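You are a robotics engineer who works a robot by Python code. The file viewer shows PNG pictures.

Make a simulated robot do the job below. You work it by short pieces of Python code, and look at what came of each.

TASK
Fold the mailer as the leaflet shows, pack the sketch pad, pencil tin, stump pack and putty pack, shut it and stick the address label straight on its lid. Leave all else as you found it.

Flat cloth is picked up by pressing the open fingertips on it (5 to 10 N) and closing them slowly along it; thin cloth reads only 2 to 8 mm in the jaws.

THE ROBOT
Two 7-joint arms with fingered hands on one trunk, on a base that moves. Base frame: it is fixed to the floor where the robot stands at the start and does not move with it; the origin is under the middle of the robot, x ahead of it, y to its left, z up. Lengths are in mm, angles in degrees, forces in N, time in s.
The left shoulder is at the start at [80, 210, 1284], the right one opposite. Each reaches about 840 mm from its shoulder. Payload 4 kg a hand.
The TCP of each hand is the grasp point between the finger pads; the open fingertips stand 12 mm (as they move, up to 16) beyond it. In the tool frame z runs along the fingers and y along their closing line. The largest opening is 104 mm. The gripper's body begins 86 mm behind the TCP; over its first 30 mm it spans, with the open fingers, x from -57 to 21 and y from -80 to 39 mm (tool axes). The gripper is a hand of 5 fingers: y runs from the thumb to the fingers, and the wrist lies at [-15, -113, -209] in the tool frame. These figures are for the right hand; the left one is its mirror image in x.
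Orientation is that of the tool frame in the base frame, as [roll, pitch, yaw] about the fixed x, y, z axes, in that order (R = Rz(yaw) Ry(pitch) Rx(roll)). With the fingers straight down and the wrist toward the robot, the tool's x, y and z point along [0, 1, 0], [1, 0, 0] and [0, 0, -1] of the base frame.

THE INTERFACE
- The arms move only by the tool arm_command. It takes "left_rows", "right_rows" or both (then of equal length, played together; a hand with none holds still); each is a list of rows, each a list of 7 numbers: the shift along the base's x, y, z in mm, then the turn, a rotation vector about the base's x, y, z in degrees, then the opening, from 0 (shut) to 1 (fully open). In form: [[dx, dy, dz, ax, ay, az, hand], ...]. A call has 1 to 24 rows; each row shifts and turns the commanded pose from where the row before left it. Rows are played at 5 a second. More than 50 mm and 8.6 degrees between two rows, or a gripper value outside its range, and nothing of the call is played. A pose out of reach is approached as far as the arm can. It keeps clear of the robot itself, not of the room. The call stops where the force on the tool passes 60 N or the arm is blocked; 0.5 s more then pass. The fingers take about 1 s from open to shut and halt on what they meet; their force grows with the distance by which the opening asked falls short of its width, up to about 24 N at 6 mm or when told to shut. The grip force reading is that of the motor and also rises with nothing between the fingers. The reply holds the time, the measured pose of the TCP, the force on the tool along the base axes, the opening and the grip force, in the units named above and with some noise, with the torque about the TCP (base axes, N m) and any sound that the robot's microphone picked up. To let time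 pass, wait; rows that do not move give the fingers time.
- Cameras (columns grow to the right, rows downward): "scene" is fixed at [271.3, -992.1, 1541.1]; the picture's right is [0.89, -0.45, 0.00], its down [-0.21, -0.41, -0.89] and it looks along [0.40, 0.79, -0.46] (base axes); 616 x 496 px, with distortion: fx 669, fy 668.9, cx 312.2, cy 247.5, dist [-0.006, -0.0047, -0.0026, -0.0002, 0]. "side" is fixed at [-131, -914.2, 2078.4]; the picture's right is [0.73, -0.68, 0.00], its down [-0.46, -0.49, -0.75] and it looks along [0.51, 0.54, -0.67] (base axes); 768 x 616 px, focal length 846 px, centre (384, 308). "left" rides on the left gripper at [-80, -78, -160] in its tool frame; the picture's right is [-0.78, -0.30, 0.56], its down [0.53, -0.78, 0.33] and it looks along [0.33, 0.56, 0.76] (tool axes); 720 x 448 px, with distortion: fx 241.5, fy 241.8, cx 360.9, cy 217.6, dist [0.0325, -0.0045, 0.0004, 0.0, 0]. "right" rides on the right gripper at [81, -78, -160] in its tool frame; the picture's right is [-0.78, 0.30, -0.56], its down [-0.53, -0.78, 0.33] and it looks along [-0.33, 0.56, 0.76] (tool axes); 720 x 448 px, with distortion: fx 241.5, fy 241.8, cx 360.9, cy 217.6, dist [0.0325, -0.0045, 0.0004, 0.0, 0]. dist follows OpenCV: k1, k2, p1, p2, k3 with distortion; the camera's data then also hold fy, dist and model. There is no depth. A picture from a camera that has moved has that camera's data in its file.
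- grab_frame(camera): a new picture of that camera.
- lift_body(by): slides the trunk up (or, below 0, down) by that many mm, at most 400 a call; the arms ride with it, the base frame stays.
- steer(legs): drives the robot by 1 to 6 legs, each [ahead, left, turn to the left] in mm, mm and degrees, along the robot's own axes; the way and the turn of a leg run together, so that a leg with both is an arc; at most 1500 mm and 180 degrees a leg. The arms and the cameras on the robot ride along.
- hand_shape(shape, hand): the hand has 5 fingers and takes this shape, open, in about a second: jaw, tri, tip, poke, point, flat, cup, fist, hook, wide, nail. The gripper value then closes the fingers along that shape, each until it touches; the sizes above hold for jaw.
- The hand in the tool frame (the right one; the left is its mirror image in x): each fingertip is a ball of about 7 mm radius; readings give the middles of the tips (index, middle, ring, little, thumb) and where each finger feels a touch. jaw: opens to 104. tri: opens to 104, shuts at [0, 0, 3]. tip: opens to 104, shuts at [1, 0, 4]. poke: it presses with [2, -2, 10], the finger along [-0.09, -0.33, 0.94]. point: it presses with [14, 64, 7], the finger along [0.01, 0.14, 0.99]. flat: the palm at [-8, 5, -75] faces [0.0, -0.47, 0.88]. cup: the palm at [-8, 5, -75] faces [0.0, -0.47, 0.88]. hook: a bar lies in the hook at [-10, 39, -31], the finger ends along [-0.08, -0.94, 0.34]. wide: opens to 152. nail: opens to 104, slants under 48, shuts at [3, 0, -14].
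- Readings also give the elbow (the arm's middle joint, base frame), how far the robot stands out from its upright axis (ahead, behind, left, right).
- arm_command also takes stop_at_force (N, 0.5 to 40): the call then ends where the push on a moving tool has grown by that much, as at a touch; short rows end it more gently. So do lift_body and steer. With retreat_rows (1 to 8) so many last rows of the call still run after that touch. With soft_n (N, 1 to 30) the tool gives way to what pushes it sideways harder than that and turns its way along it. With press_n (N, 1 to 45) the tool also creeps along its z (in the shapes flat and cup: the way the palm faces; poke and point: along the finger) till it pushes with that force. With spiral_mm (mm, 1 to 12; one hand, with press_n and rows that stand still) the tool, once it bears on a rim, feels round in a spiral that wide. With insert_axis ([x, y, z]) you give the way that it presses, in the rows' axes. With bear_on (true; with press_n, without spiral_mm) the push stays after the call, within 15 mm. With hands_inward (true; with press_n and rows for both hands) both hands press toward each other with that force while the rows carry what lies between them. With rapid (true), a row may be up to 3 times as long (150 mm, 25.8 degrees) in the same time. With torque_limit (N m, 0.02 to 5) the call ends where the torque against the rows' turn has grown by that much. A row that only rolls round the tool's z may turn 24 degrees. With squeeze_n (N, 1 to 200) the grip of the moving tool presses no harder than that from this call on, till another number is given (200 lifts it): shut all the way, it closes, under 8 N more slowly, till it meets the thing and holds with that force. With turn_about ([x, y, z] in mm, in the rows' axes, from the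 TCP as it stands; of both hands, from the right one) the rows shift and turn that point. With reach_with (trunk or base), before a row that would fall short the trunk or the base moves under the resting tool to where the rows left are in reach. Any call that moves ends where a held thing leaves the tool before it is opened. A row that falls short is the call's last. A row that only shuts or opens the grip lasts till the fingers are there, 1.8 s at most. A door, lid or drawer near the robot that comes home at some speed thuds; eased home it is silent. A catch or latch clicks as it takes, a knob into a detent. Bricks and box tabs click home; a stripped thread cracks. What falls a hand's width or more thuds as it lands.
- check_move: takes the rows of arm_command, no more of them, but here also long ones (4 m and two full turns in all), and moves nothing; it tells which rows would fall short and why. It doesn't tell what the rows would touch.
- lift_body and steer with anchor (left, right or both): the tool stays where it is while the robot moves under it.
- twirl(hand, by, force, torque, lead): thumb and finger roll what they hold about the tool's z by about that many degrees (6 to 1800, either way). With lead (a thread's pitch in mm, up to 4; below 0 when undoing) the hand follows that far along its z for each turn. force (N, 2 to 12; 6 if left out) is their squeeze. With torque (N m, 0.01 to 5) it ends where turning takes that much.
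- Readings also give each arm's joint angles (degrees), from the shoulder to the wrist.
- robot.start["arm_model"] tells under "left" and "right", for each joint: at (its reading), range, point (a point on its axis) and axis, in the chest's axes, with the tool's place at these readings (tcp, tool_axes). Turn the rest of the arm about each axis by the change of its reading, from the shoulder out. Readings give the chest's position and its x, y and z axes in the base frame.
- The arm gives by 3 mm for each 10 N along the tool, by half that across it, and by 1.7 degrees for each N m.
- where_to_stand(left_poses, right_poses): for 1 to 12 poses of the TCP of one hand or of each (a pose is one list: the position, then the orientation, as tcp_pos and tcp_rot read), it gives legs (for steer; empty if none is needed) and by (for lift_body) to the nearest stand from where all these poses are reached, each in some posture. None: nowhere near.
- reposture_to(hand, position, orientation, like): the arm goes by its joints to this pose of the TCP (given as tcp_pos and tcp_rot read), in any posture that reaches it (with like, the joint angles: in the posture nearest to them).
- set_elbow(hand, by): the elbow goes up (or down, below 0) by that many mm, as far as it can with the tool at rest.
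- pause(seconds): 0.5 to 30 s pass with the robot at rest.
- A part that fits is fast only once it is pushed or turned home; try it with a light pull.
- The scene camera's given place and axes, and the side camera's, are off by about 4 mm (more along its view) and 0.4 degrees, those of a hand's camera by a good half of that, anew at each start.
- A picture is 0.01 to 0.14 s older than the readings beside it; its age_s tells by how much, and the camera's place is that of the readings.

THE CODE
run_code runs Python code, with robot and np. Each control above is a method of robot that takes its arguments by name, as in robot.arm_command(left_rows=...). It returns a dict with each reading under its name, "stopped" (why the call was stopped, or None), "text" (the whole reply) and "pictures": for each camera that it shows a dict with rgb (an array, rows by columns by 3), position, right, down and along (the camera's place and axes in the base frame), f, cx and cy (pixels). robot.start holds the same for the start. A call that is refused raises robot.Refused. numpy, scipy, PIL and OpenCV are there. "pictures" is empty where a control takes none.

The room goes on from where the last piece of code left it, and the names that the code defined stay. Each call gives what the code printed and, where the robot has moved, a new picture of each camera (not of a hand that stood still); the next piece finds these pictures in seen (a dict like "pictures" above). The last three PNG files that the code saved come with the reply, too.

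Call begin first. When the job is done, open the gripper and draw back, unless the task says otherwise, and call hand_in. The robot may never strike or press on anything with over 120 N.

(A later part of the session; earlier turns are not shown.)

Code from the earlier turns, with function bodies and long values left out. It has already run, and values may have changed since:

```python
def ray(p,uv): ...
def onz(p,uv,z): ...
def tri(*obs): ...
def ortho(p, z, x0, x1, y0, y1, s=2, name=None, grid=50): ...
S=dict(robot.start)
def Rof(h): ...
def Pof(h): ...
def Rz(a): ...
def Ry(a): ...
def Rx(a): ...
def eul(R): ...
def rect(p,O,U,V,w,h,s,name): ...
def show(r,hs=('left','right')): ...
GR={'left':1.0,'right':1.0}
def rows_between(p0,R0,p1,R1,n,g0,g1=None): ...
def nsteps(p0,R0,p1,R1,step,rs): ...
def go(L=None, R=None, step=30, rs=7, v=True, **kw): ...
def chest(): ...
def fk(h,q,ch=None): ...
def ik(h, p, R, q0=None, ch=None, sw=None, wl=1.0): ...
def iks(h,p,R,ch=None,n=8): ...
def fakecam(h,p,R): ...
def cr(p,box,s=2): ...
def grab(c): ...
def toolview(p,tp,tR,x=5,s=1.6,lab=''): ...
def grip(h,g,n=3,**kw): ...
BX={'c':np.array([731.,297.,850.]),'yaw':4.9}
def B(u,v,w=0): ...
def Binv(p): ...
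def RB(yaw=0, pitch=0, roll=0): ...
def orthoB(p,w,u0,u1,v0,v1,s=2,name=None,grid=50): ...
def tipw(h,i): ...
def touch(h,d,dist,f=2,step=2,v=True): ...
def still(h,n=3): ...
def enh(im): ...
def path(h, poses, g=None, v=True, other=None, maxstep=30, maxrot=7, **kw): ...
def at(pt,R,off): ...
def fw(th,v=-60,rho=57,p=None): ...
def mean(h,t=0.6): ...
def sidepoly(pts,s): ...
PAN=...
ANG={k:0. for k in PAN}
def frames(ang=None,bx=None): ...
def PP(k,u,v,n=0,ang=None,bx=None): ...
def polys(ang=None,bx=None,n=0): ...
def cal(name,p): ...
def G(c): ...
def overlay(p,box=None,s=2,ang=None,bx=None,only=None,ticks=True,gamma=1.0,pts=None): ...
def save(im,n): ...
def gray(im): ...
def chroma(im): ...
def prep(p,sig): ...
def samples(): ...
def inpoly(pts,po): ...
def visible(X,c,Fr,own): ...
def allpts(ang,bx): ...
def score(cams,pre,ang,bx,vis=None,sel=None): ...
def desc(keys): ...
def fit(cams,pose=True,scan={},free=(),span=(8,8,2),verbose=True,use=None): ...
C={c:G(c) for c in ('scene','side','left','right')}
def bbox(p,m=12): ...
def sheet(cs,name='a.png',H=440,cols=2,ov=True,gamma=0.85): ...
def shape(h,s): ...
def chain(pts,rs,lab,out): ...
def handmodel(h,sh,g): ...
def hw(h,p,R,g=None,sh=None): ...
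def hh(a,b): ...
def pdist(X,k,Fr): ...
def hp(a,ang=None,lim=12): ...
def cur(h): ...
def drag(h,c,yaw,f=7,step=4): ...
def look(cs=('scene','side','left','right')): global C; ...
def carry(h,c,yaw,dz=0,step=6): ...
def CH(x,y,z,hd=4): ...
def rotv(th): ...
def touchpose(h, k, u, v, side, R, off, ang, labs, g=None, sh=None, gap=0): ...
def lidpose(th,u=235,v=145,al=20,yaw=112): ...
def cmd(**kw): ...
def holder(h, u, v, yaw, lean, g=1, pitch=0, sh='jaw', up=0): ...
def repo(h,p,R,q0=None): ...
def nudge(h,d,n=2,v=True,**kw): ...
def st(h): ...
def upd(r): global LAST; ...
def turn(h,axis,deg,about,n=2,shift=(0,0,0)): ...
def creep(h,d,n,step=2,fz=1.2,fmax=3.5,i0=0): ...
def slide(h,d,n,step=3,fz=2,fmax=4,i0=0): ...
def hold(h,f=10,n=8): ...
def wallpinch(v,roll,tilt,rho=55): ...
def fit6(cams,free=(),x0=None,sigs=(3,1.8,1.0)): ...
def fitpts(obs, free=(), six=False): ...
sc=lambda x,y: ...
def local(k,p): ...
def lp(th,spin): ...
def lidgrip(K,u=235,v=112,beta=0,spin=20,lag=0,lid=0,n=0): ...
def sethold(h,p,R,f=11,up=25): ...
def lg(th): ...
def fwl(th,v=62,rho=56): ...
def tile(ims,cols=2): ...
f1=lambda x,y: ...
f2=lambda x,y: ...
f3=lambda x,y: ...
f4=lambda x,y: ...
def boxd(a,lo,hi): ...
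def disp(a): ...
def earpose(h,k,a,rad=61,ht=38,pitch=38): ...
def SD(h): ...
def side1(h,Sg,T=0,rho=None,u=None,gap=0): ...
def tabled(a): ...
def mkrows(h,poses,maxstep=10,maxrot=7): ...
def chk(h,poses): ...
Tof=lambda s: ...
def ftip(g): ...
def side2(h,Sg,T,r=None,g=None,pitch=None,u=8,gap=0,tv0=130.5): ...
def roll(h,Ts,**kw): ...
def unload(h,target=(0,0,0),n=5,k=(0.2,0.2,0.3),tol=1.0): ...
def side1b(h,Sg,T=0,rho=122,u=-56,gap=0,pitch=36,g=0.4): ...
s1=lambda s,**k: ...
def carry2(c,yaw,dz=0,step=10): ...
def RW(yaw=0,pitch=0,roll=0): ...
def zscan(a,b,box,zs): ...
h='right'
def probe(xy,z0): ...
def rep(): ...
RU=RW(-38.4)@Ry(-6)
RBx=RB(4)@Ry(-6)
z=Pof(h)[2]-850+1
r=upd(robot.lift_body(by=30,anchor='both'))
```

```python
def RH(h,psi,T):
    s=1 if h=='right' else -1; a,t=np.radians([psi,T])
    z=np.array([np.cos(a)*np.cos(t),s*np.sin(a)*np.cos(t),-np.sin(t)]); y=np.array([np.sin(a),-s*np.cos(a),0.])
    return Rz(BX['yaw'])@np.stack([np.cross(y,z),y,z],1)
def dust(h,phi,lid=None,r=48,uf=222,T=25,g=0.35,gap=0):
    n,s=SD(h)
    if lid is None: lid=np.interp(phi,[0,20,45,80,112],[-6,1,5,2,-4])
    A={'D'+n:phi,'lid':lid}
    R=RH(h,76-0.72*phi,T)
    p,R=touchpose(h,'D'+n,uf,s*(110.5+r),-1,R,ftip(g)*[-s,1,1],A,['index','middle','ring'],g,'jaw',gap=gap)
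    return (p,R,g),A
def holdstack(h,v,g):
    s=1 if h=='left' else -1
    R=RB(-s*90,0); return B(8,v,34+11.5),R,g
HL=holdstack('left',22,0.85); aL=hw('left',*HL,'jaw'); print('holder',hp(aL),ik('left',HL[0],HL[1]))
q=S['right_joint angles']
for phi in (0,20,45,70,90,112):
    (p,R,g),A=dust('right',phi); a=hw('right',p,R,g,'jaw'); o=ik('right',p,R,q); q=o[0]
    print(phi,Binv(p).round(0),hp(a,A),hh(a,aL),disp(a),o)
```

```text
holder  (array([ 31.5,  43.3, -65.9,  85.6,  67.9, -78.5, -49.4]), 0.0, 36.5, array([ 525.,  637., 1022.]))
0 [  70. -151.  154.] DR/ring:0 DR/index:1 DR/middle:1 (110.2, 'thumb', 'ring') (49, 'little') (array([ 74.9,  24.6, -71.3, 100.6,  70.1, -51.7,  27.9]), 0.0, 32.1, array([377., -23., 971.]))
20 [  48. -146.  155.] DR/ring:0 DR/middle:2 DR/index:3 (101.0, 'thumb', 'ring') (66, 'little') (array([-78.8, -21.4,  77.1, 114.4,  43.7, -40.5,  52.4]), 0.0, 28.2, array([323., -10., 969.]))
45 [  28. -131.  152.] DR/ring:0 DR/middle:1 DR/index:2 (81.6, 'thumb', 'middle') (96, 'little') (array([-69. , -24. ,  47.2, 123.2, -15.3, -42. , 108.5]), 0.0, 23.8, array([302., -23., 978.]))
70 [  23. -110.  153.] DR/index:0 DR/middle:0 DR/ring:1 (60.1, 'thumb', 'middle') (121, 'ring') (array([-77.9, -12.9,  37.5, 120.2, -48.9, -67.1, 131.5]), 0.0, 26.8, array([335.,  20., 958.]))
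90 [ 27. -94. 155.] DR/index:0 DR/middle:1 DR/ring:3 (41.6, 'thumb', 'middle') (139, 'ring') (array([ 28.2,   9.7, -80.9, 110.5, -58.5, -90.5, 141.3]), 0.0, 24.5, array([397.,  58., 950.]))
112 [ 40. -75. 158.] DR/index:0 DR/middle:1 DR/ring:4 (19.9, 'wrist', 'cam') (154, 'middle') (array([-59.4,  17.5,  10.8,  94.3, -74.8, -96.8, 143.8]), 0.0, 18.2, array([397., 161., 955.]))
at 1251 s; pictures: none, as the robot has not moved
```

```python
def dust(h,phi,lid=None,r=47,uf=232,T=55,g=0.35,gap=0,p0=85,k=0.62):
    n,s=SD(h)
    if lid is None: lid=np.interp(phi,[0,20,45,80,112],[-6,1,5,2,-4])
    A={'D'+n:phi,'lid':lid}
    R=RH(h,p0-k*phi,T)
    p,R=touchpose(h,'D'+n,uf,s*(110.5+r),-1,R,(ftip(g)+[8,0,0])*[-s,1,1],A,['index','middle','ring'],g,'jaw',gap=gap)
    return (p,R,g),A
for T,k in ((50,0.6),(65,0.6),(65,0.7)):
  q=S['right_joint angles']; print(T,k)
  for phi in (0,20,45,70,90,112):
    (p,R,g),A=dust('right',phi,T=T,k=k); a=hw('right',p,R,g,'jaw'); o=ik('right',p,R,q); q=o[0]
    print(phi,Binv(p).round(0),hp(a,A),hh(a,aL),o)
```

```text
50 0.6
0 [  70. -156.  157.] DR/index:0 DR/middle:0 DR/ring:2 (119.0, 'thumb', 'ring') (array([ 49.9,  31.3, -47.6, 102.7,  51. , -75.1,  28.5]), 0.0, 39.9, array([446., -23., 984.]))
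20 [  44. -150.  158.] DR/index:0 DR/middle:0 DR/ring:3 (110.7, 'thumb', 'middle') (array([ 61.3,  26.8, -62.9, 115.1,  37.2, -72.7,  45.9]), 0.0, 31.9, array([409., -23., 975.]))
45 [  24. -136.  156.] DR/index:0 DR/middle:2 DR/ring:7 (93.4, 'thumb', 'middle') (array([ 68.5,  24.4, -82.2, 124.8,  13.6, -74.5,  71.2]), 0.0, 22.2, array([390., -23., 972.]))
70 [  17. -118.  156.] DR/index:0 DR/middle:5 DR/ring:11 (73.1, 'thumb', 'middle') (array([ 53.8,  25.5, -85.8, 126.2,  -8.7, -87.5,  96.6]), 0.0, 20.8, array([423., -17., 975.]))
90 [  19. -100.  158.] DR/index:0 DR/middle:7 (54.8, 'thumb', 'middle') (array([ 19.1,  16.4, -58.2, 121.4, -28.5, -97.3,  99.9]), 0.0, 17.7, array([429.,  57., 956.]))
112 [ 29. -79. 162.] DR/index:0 DR/middle:8 (36.3, 'thumb', 'middle') (array([ -39.1,   18.5,   -2.6,  111. ,  -48.7, -101.2,  102.5]), 0.0, 13.8, array([424., 145., 956.]))
65 0.6
0 [  70. -154.  157.] DR/index:0 DR/middle:0 DR/ring:2 (118.2, 'thumb', 'ring') (array([ 41.5,  35.9, -46.8, 105.6,  37.1, -83.8,  32.4]), 0.0, 31.2, array([478., -23., 996.]))
20 [  45. -149.  158.] DR/index:0 DR/middle:0 DR/ring:4 (109.9, 'thumb', 'middle') (array([ 46.7,  33.8, -57.6, 115.3,  25.9, -86.3,  50.5]), 0.0, 28.7, array([460., -29., 992.]))
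45 [  25. -136.  156.] DR/index:0 DR/middle:3 DR/ring:8 (92.9, 'thumb', 'middle') (array([ 47.3,  38.2, -72.6, 121.4,  13.2, -93.2,  77.8]), 0.0, 21.8, array([ 473.,  -48., 1007.]))
70 [  18. -117.  156.] DR/index:0 DR/middle:6 (72.8, 'thumb', 'middle') (array([  34.2,   91.9, -105.6,  119.9,   41.2,  -87.1,  145.8]), 0.0, 26.2, array([ 601.,  -87., 1263.]))
90 [  20. -100.  158.] DR/index:0 DR/middle:8 (54.6, 'thumb', 'middle') (array([  23.1,   91.2, -103.7,  114. ,   47.5,  -98.9,  157.5]), 0.0, 14.5, array([ 632.,  -38., 1258.]))
112 [ 30. -80. 162.] DR/index:0 DR/middle:10 (36.6, 'thumb', 'middle') (array([  11.6,   94.6, -105. ,  103.4,   58.8, -104.1,  169.5]), 0.0, 2.5, array([ 652.,   19., 1276.]))
65 0.7
0 [  70. -154.  157.] DR/index:0 DR/middle:0 DR/ring:2 (118.2, 'thumb', 'ring') (array([ 41.5,  35.9, -46.8, 105.6,  37.1, -83.8,  32.4]), 0.0, 31.2, array([478., -23., 996.]))
20 [  45. -148.  158.] DR/index:0 DR/middle:0 DR/ring:3 (108.4, 'thumb', 'middle') (array([ 46.5,  34.2, -58.9, 115.7,  24.1, -86.7,  53.6]), 0.0, 28.3, array([462., -31., 993.]))
45 [  25. -133.  156.] DR/index:0 DR/middle:1 DR/ring:6 (89.2, 'thumb', 'middle') (array([ 45.5,  42.2, -75.9, 121.1,  12.1, -95.9,  87. ]), 0.0, 19.1, array([ 489.,  -57., 1021.]))
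70 [  20. -114.  156.] DR/index:0 DR/middle:4 DR/ring:10 (67.7, 'thumb', 'middle') (array([  -3.5,   21.9,  -28.6,  117.1,  -25.3, -107.4,   78.6]), 0.0, 7.6, array([460.,  94., 962.]))
90 [ 24. -97. 158.] DR/index:0 DR/middle:6 (49.9, 'thumb', 'middle') (array([ -47.3,   26.2,   14.1,  108.8,  -49.2, -106.9,   80.6]), 0.0, 8.1, array([438., 185., 969.]))
112 [ 35. -77. 162.] DR/index:0 DR/middle:7 (35.8, 'thumb', 'middle') (array([ -60.8,   37.6,   28.8,   95.3,  -66. , -107.4,   91.5]), 0.0, 7.6, array([438., 250., 998.]))
at 1251 s; pictures: none, as the robot has not moved
```

```python
r=upd(robot.lift_body(by=55,anchor='both')); r=upd(robot.steer(legs=[[-25,0,0]],anchor='both')); print(S['robot x, y, heading'],S['chest position'])
go(L=(B(-10,60,150),HL[1],HL[2]),v=False)
go(L=(HL[0]+[0,0,40],HL[1],HL[2]),v=False)
go(L=(HL[0]+[0,0,3],HL[1],HL[2]),step=6,v=False); hold('left',9,10)
DK=dict(T=48,k=0.55)
(p,R,g),A=dust('right',0,gap=11,**DK); pre=p-R[:,2]*65
way=np.array([pre[0]-60,pre[1]-15,pre[2]])
print(Binv(pre),hp(hw('right',pre,R,g,'jaw')),hp(hw('right',way,R,g,'jaw')))
chk('right',[(way,R),(pre,R),(p,R)]+[dust('right',f,**DK)[0][:2] for f in (20,45,70,90,112)])
go(R=(way,R,g),v=False); go(R=(pre,R,g),v=False); go(R=(p,R,g),step=10); st('right'); print(mean('right'))
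sheet(look(),H=400)
```

```text
[258.5, 306.9, -0.0] [263.7, 307.5, 1302.6]
left [741.2 340.4 893.5] [179.2, -0.2, 2.6] F [-0.4, 0.86, 7.32] touch [None, [9.2, 52.7, 12.1], None, None, [-1.0, -55.0, 9.5]] tips [-6.0, 50.7, 4.1] [-0.3, -52.4, 2.7] q [29.1, 42.8, -67.4, 72.9, 70.8, -70.5, -59.6]
[  76.7 -199.   204.4]  
every row is in reach
right fingertips at the last pose, as now bent (base frame): [[779.0, 221.0, 1013.0], [768.0, 215.0, 1001.0], [755.0, 208.0, 994.0], [739.0, 197.0, 993.0], [754.0, 260.0, 1009.0]]
R p=[820.5, 162.7, 1006.8] rot=[-179.8, -42.0, 87.7] F=[0.0, -0.9, 0.7] w=35.2 g=0.0
t=1267.5 stopped=None left_still pressing with: 9 | left_touch: [-, [8.4, 49.5, 11.5], -, -, [-2.9, -54.9, 11.0]] | right joints allow a turn about the tool's z of: [160.0, -120.0]
right [ 820.5  162.7 1006.8] [-179.8, -42.0, 87.7] F [0.03, 0.06, -0.04] touch None tips [5.7, 24.9, 4.2] [0.1, -26.0, 2.6] q [15.4, 23.0, -3.4, 90.2, 41.3, -76.5, 9.0]
[-0.06, 0.05, -0.1]
at 1268 s; pictures: scene, right, left, side, a.png
```

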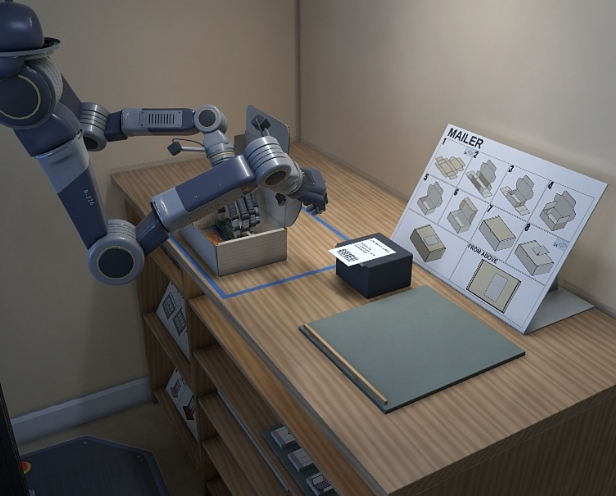

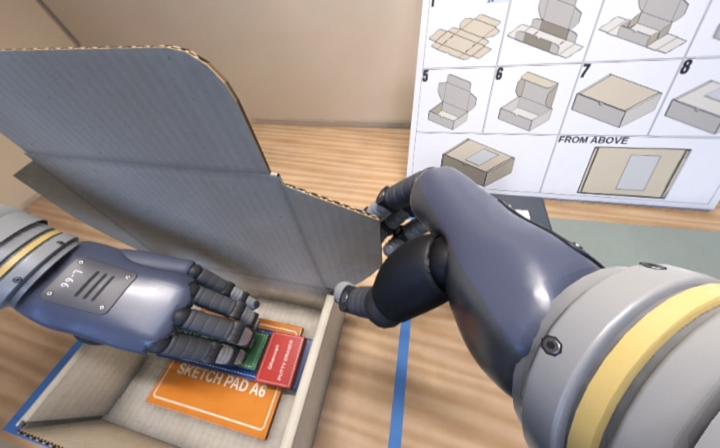

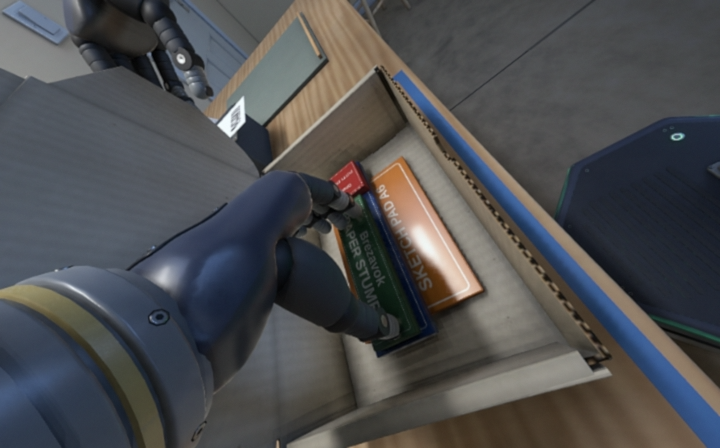

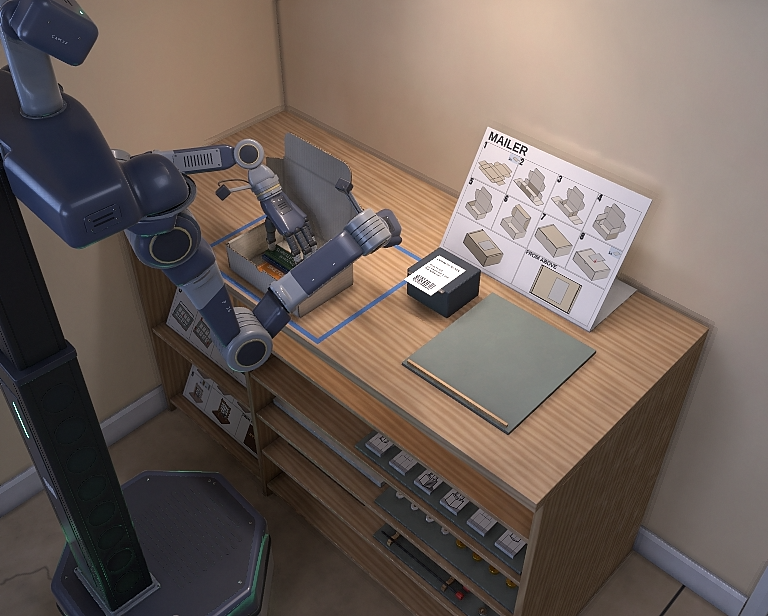

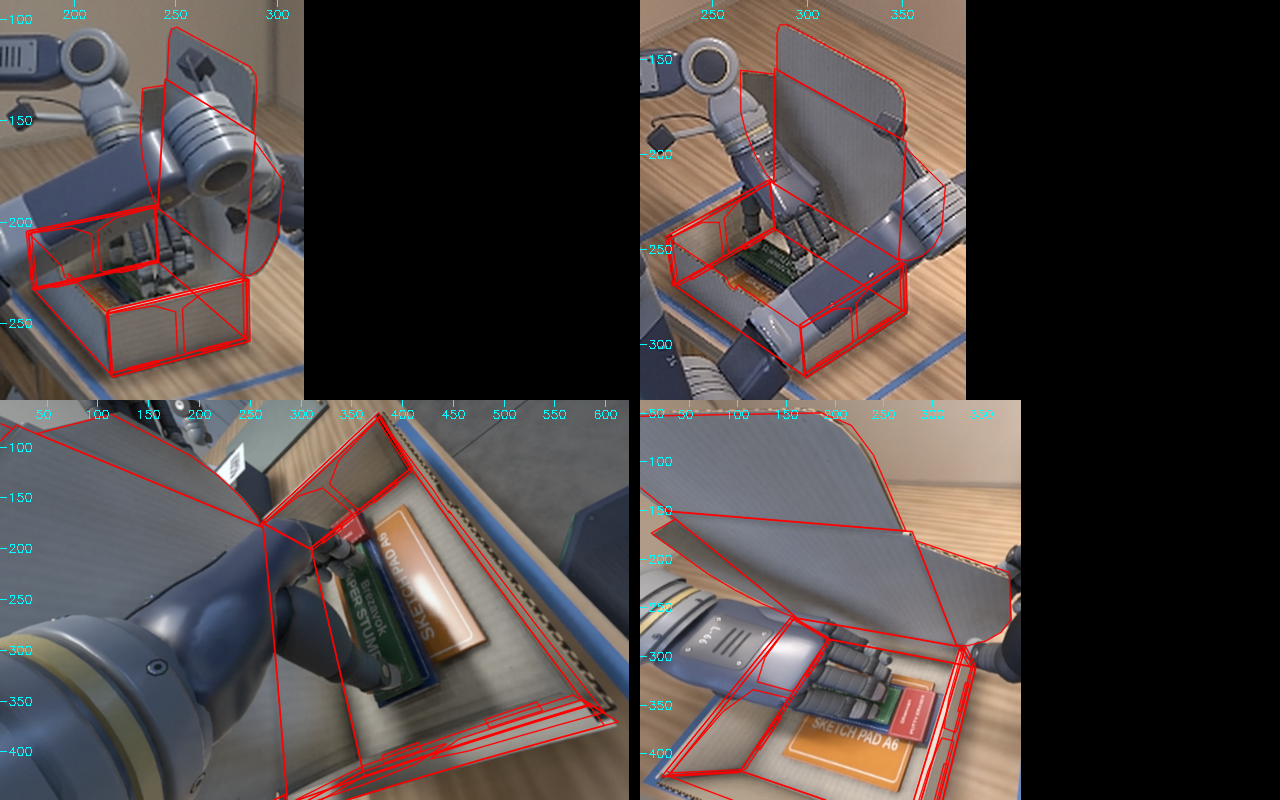

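```python
def swing(h,phis,**kw):
    ps=[]
    for f in phis:
        (p,R,g),A=dust(h,f,**{**DK,**kw}); ps.append((p,R,g))
    r=path(h,ps,v=False,maxstep=6); o='left' if h=='right' else 'right'; ANG.update(A)
    print(phis[-1],mean(h),S[o+'_mean force'],LAST.get(h+'_touch'),S[h+'_joint angles']); return r
swing('right',[0,10,20,32,45])
fit(look(),pose=False,scan={'lid':(-8,20)},free=['DR'])
sheet(C.values(),H=400)
```

```text
45 [2.29, -1.22, -0.55] [-0.5, 0.43, 8.27] [[5.5, 18.6, 4.3], [-10.6, 19.2, 4.0], None, None, None] [7.3, 1.9, -7.2, 114.6, 12.8, -64.0, 42.1]
box [733. 315. 850.] 2.67 {'F': 90, 'K': 90, 'lid': 6, 'eFL': 90, 'eKL': 90, 'DL': -1, 'SL': 90, 'PL': 90, 'IL': 90, 'eFR': 90, 'eKR': 90, 'DR': 42, 'SR': 90, 'PR': 90, 'IR': 90} score 363
at 1272 s; pictures: scene, right, side, a.png
```

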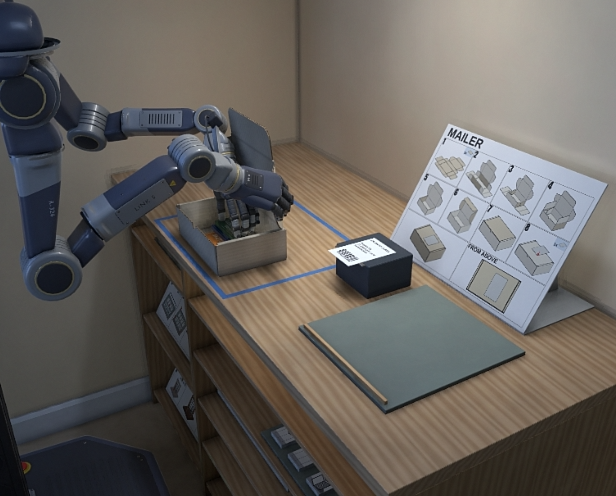

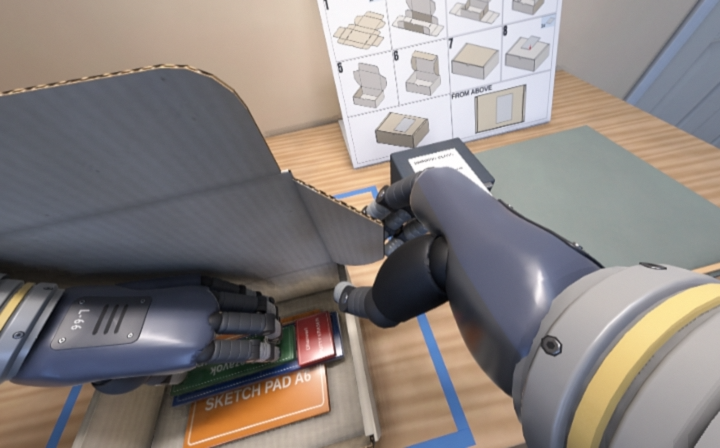

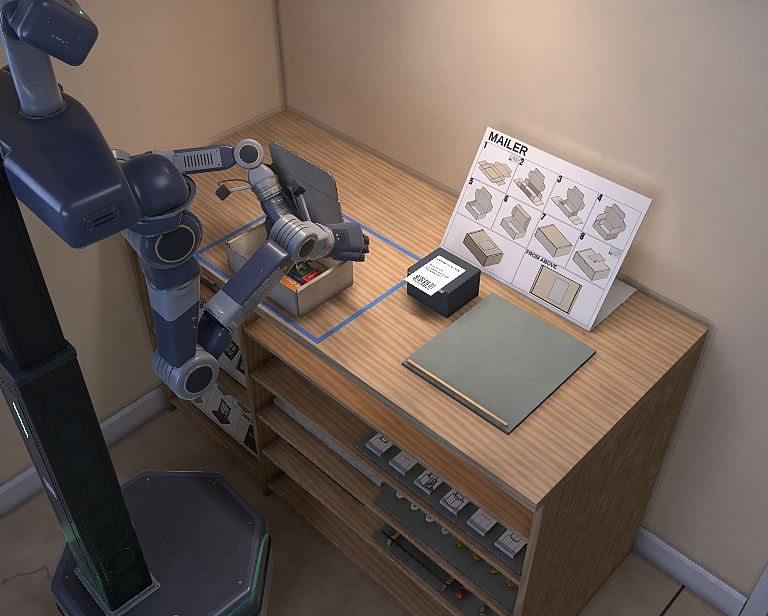

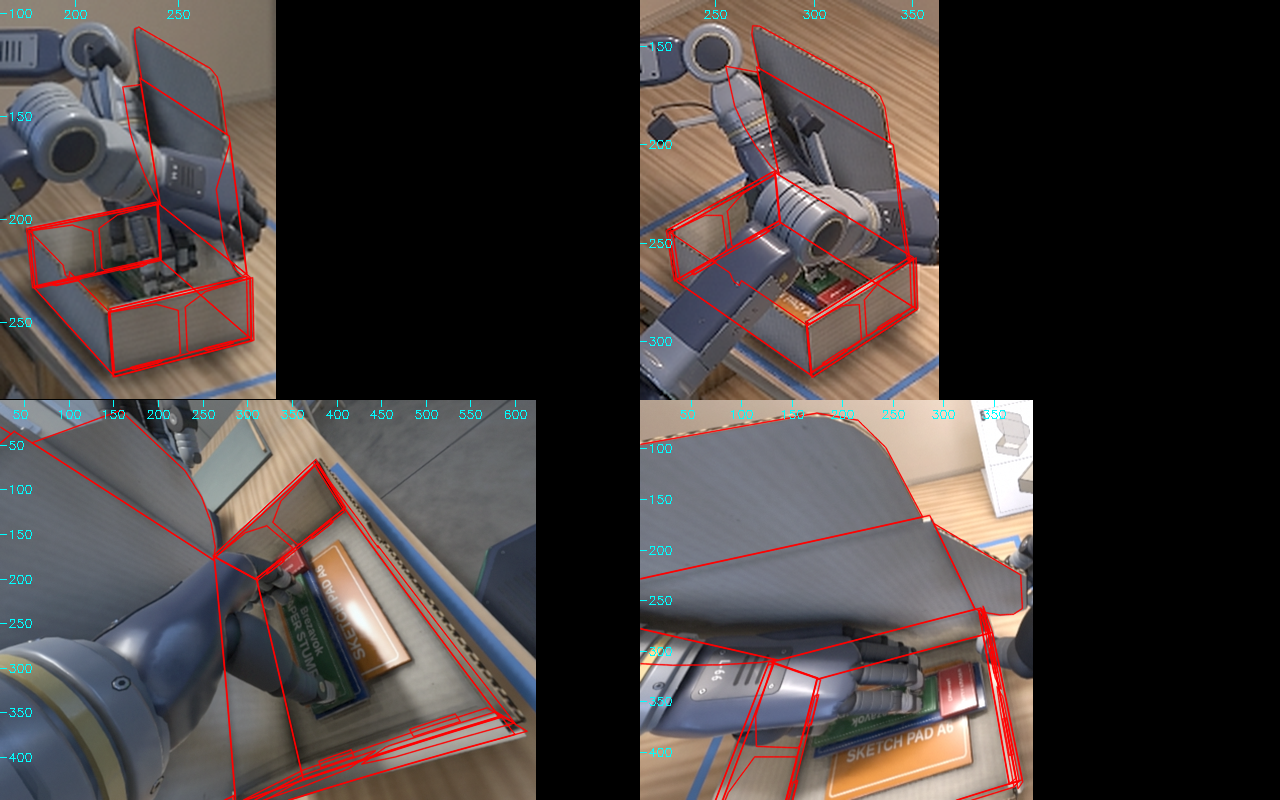

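```python
swing('right',[56,68,80,90])
swing('right',[98,106,113])
fit(look(),pose=False,scan={'lid':(-12,12)},free=['DR'])
sheet(C.values(),H=400)
```

```text
90 [0.73, -2.61, -0.38] [-0.3, 0.46, 8.46] [[7.8, 20.9, 6.1], None, None, None, None] [-6.8, 2.3, -20.9, 114.4, -30.8, -72.5, 92.0]
113 [0.09, -3.56, -0.61] [0.33, 0.28, 8.9] [[9.1, 22.5, 9.2], None, None, None, None] [-14.5, 11.7, -25.3, 106.6, -41.0, -88.1, 109.8]
box [733. 315. 850.] 2.67 {'F': 90, 'K': 90, 'lid': -2, 'eFL': 90, 'eKL': 90, 'DL': -1, 'SL': 90, 'PL': 90, 'IL': 90, 'eFR': 90, 'eKR': 90, 'DR': 112, 'SR': 90, 'PR': 90, 'IR': 90} score 305
at 1277 s; pictures: scene, right, side, a.png
```

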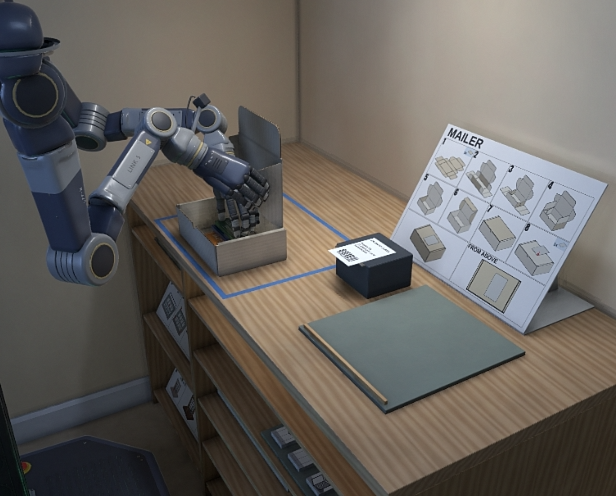

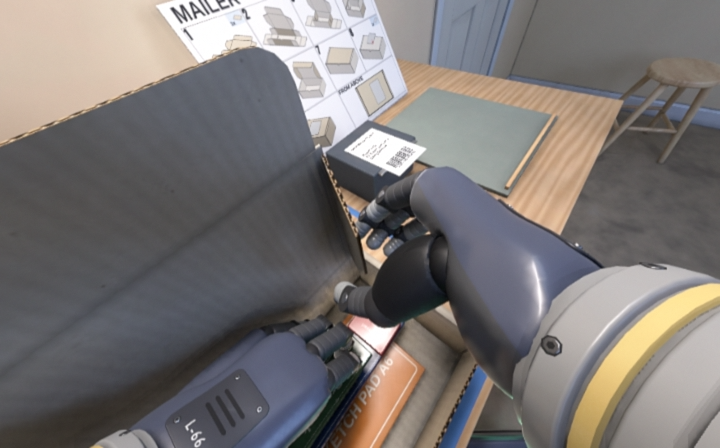

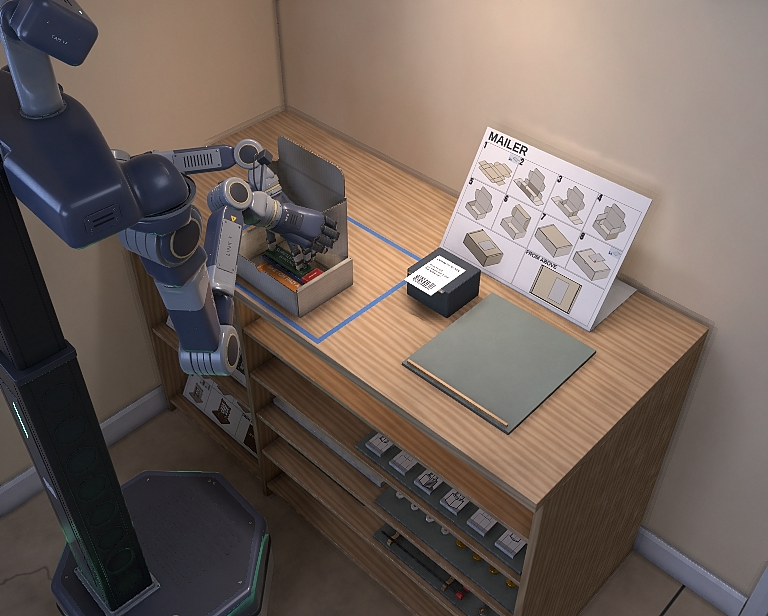

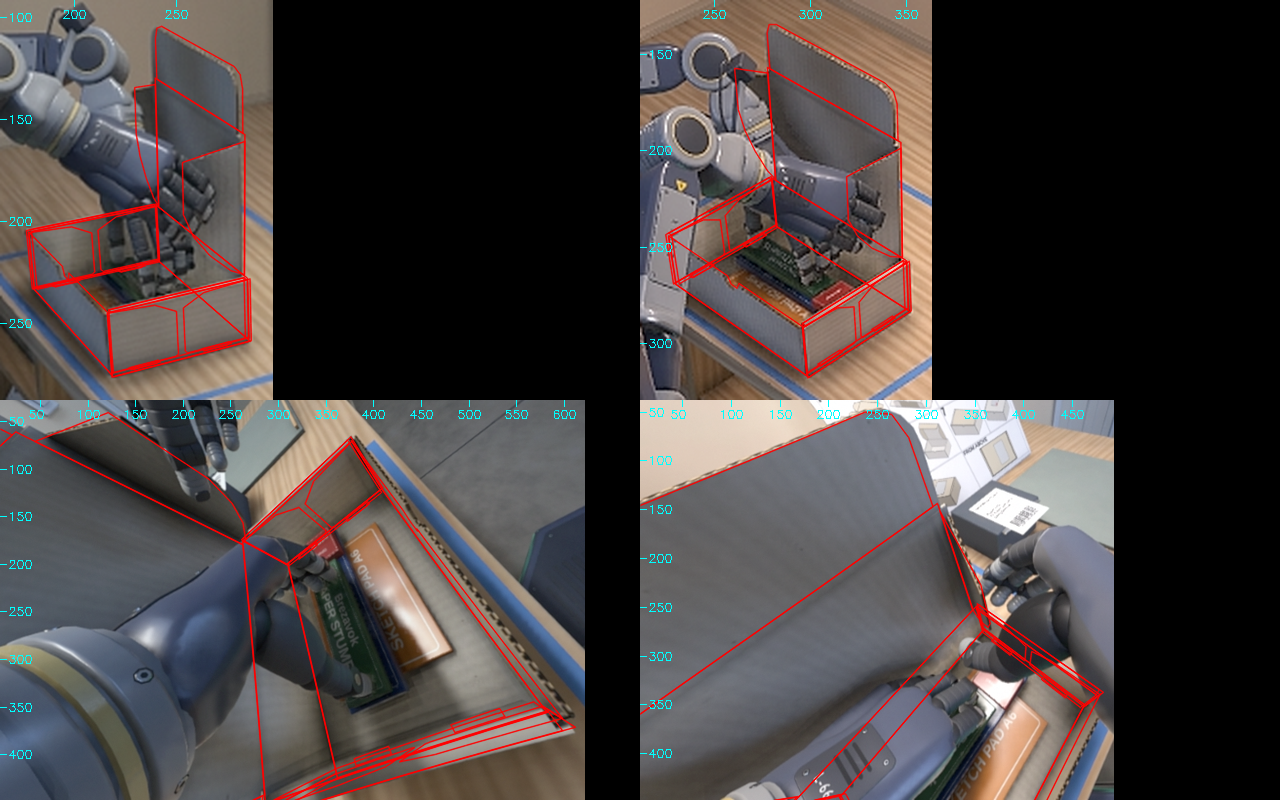

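```python
swing('right',[104,95,88],lid=-3)
swing('right',[80],lid=-3)
swing('right',[70],lid=-3)
ANG['DR']=80
fit(look(),pose=False,scan={'lid':(-12,12),'DR':(60,100)})
sheet(C.values(),H=400)
```

```text
88 [0.32, -0.97, -0.03] [0.09, -0.01, 9.31] [[9.3, 21.3, 5.6], None, None, None, None] [-6.1, 2.9, -20.4, 114.1, -29.1, -71.4, 89.9]
80 [0.0, -0.13, -0.25] [-0.14, -0.27, 9.29] None [-3.1, 1.8, -17.7, 116.1, -21.1, -68.9, 80.5]
70 [0.12, 0.17, 0.22] [0.2, -0.17, 8.87] None [0.6, 1.2, -14.3, 116.1, -11.3, -64.7, 69.3]
box [733. 315. 850.] 2.67 {'F': 90, 'K': 90, 'lid': 2, 'eFL': 90, 'eKL': 90, 'DL': -1, 'SL': 90, 'PL': 90, 'IL': 90, 'eFR': 90, 'eKR': 90, 'DR': 81, 'SR': 90, 'PR': 90, 'IR': 90} score 333
at 1283 s; pictures: scene, right, side, a.png
```

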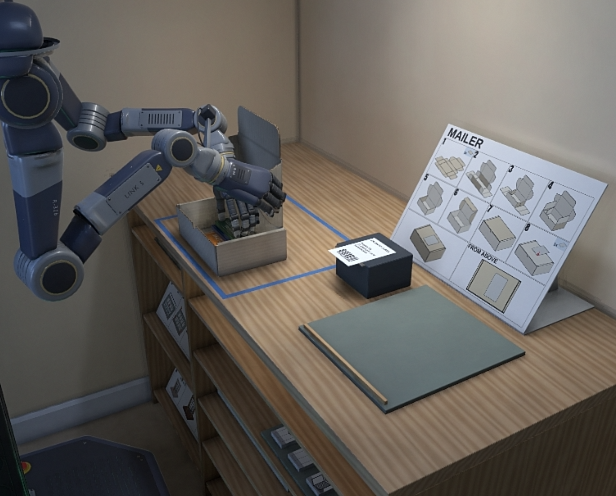

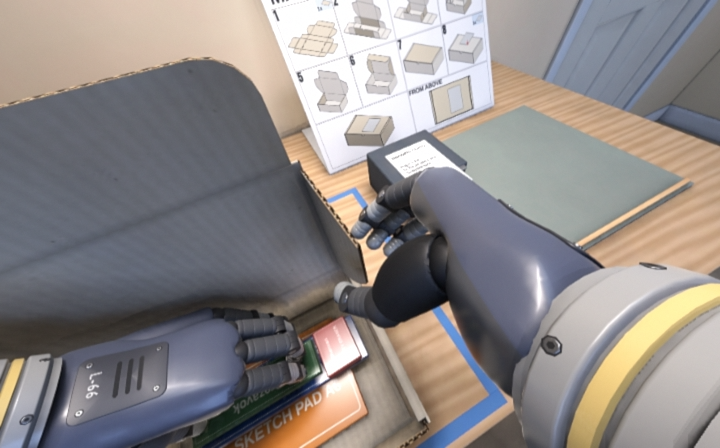

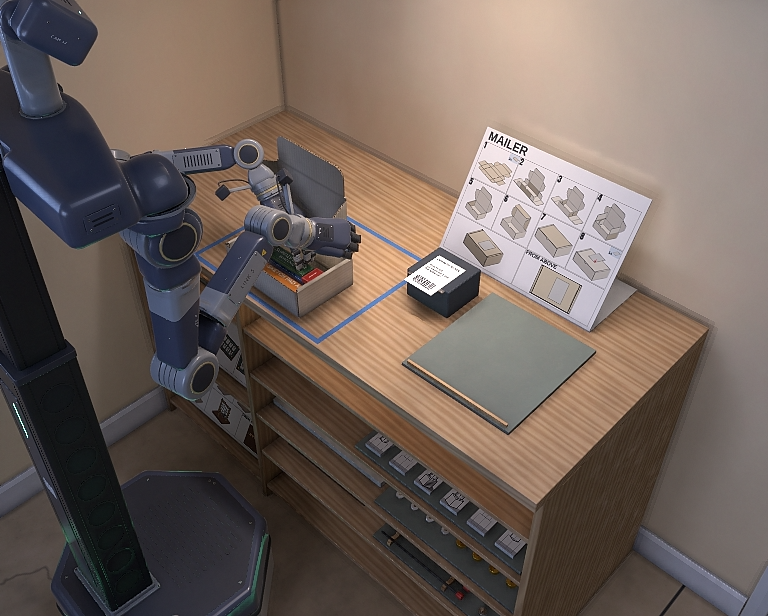

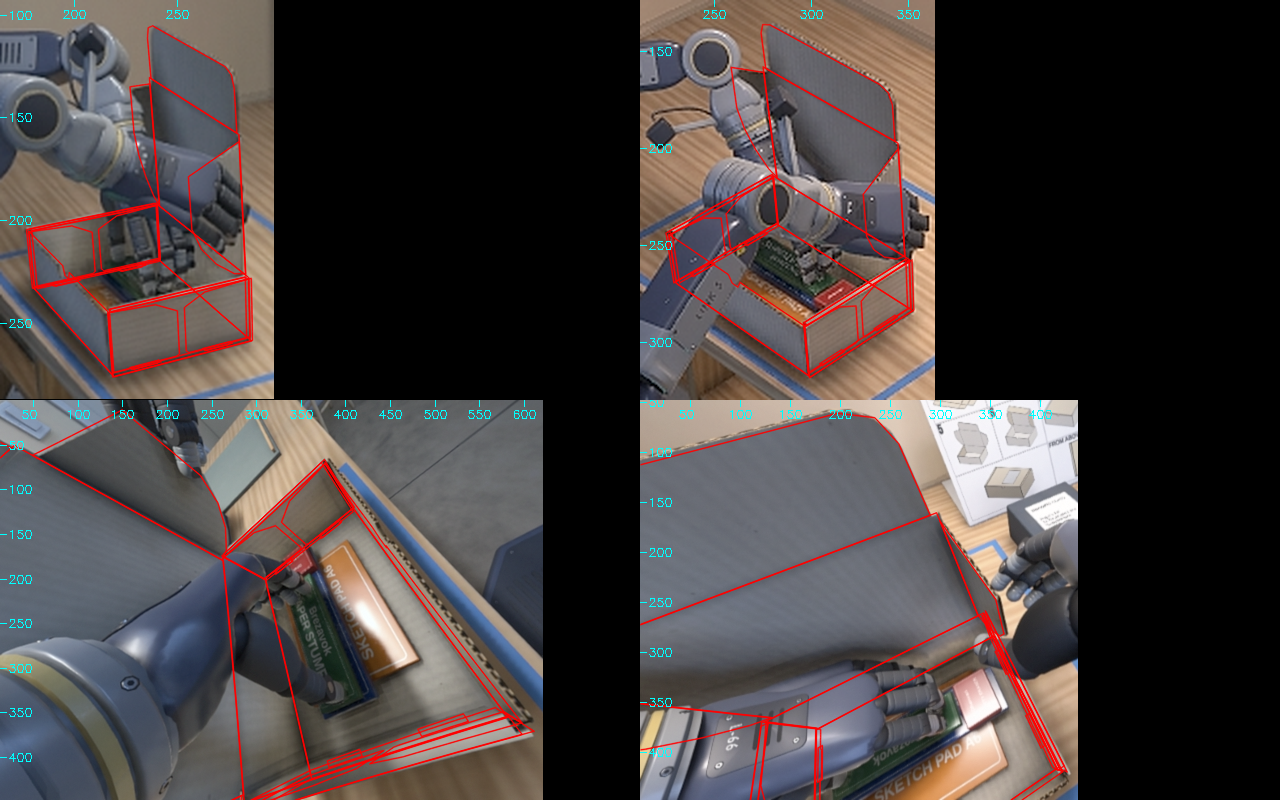

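```python
swing('right',[85,100,112,119])
swing('right',[108,96,84,74],lid=0)
p=Pof('right'); R=Rof('right')
go(R=(p-R[:,2]*70,None),step=12,v=False)
go(R=(B(-60,-170,190),RH('right',50,48)),v=False)
ANG['DR']=85
fit(look(),pose=False,scan={'lid':(-12,12),'DR':(70,100)})
sheet(C.values(),H=400); st('right')
```

```text
119 [0.27, -3.78, -0.49] [-0.4, 0.4, 9.41] [[10.1, 24.9, 9.7], None, None, None, None] [-16.7, 14.6, -25.9, 103.3, -42.9, -91.9, 114.8]
74 [0.0, 0.21, -0.12] [0.19, 0.06, 9.2] None [-1.5, 0.5, -15.9, 116.6, -16.5, -66.0, 74.4]
box [733. 315. 850.] 2.67 {'F': 90, 'K': 90, 'lid': -1, 'eFL': 90, 'eKL': 90, 'DL': -1, 'SL': 90, 'PL': 90, 'IL': 90, 'eFR': 90, 'eKR': 90, 'DR': 77, 'SR': 90, 'PR': 90, 'IR': 90} score 375
right [ 680.7  142.9 1037.8] [-179.8, -42.3, 52.8] F [0.0, 0.21, -0.12] touch None tips [6.1, 24.5, 3.7] [0.1, -26.0, 2.6] q [7.5, -13.9, -4.2, 134.1, 6.5, -66.9, 48.4]
at 1293 s; pictures: scene, right, side, a.png
```

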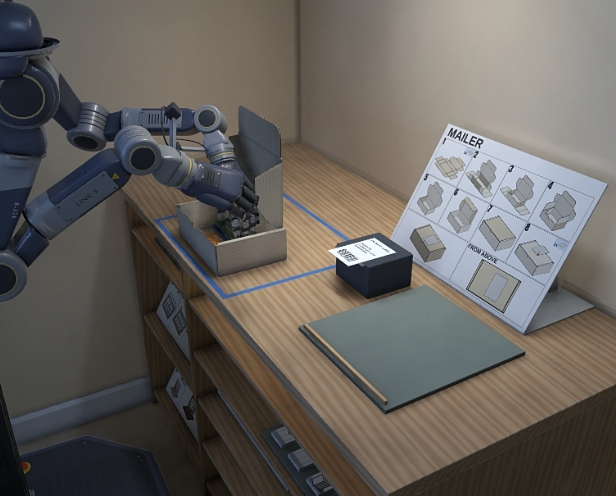

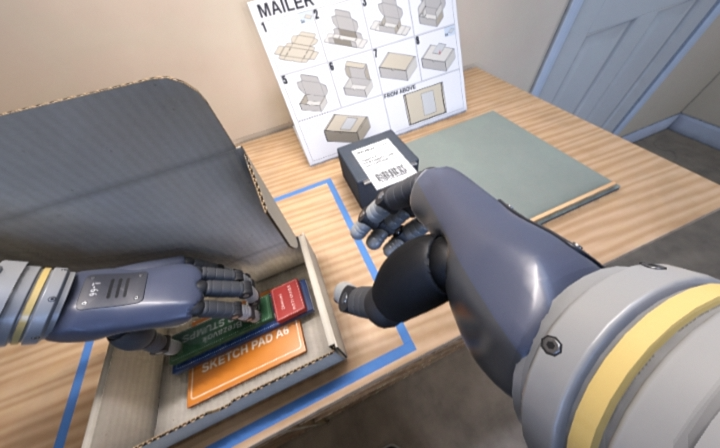

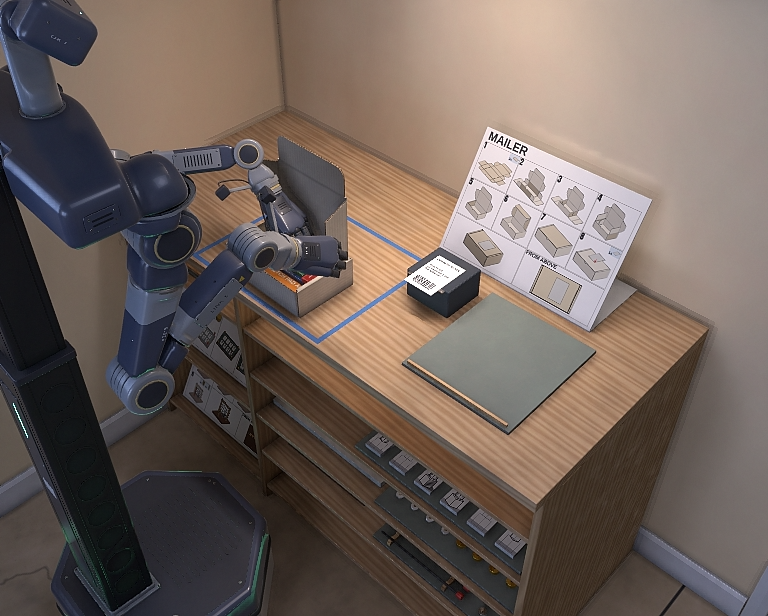

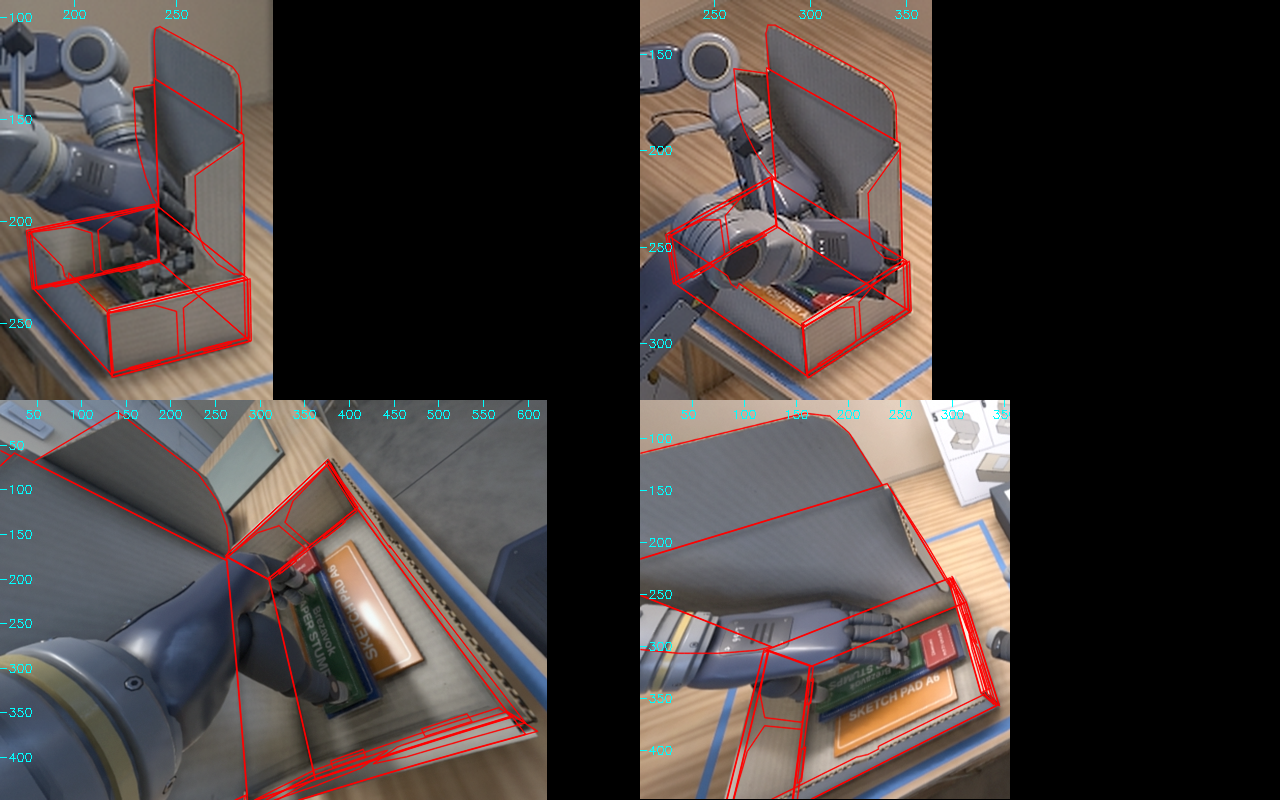

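```python
ANG['DR']=88; ANG['lid']=0
save(tile([overlay(C['right'],(220,130,340,280),5,only=['DR','IR']),overlay(C['scene'],(240,150,300,240),8,only=['DR']),cr(C['right'],(220,130,340,280),5),overlay(C['left'],(20,0,290,200),2.5,only=['DR'])]),'a.png')
```

```text
at 1293 s; pictures: a.png
```

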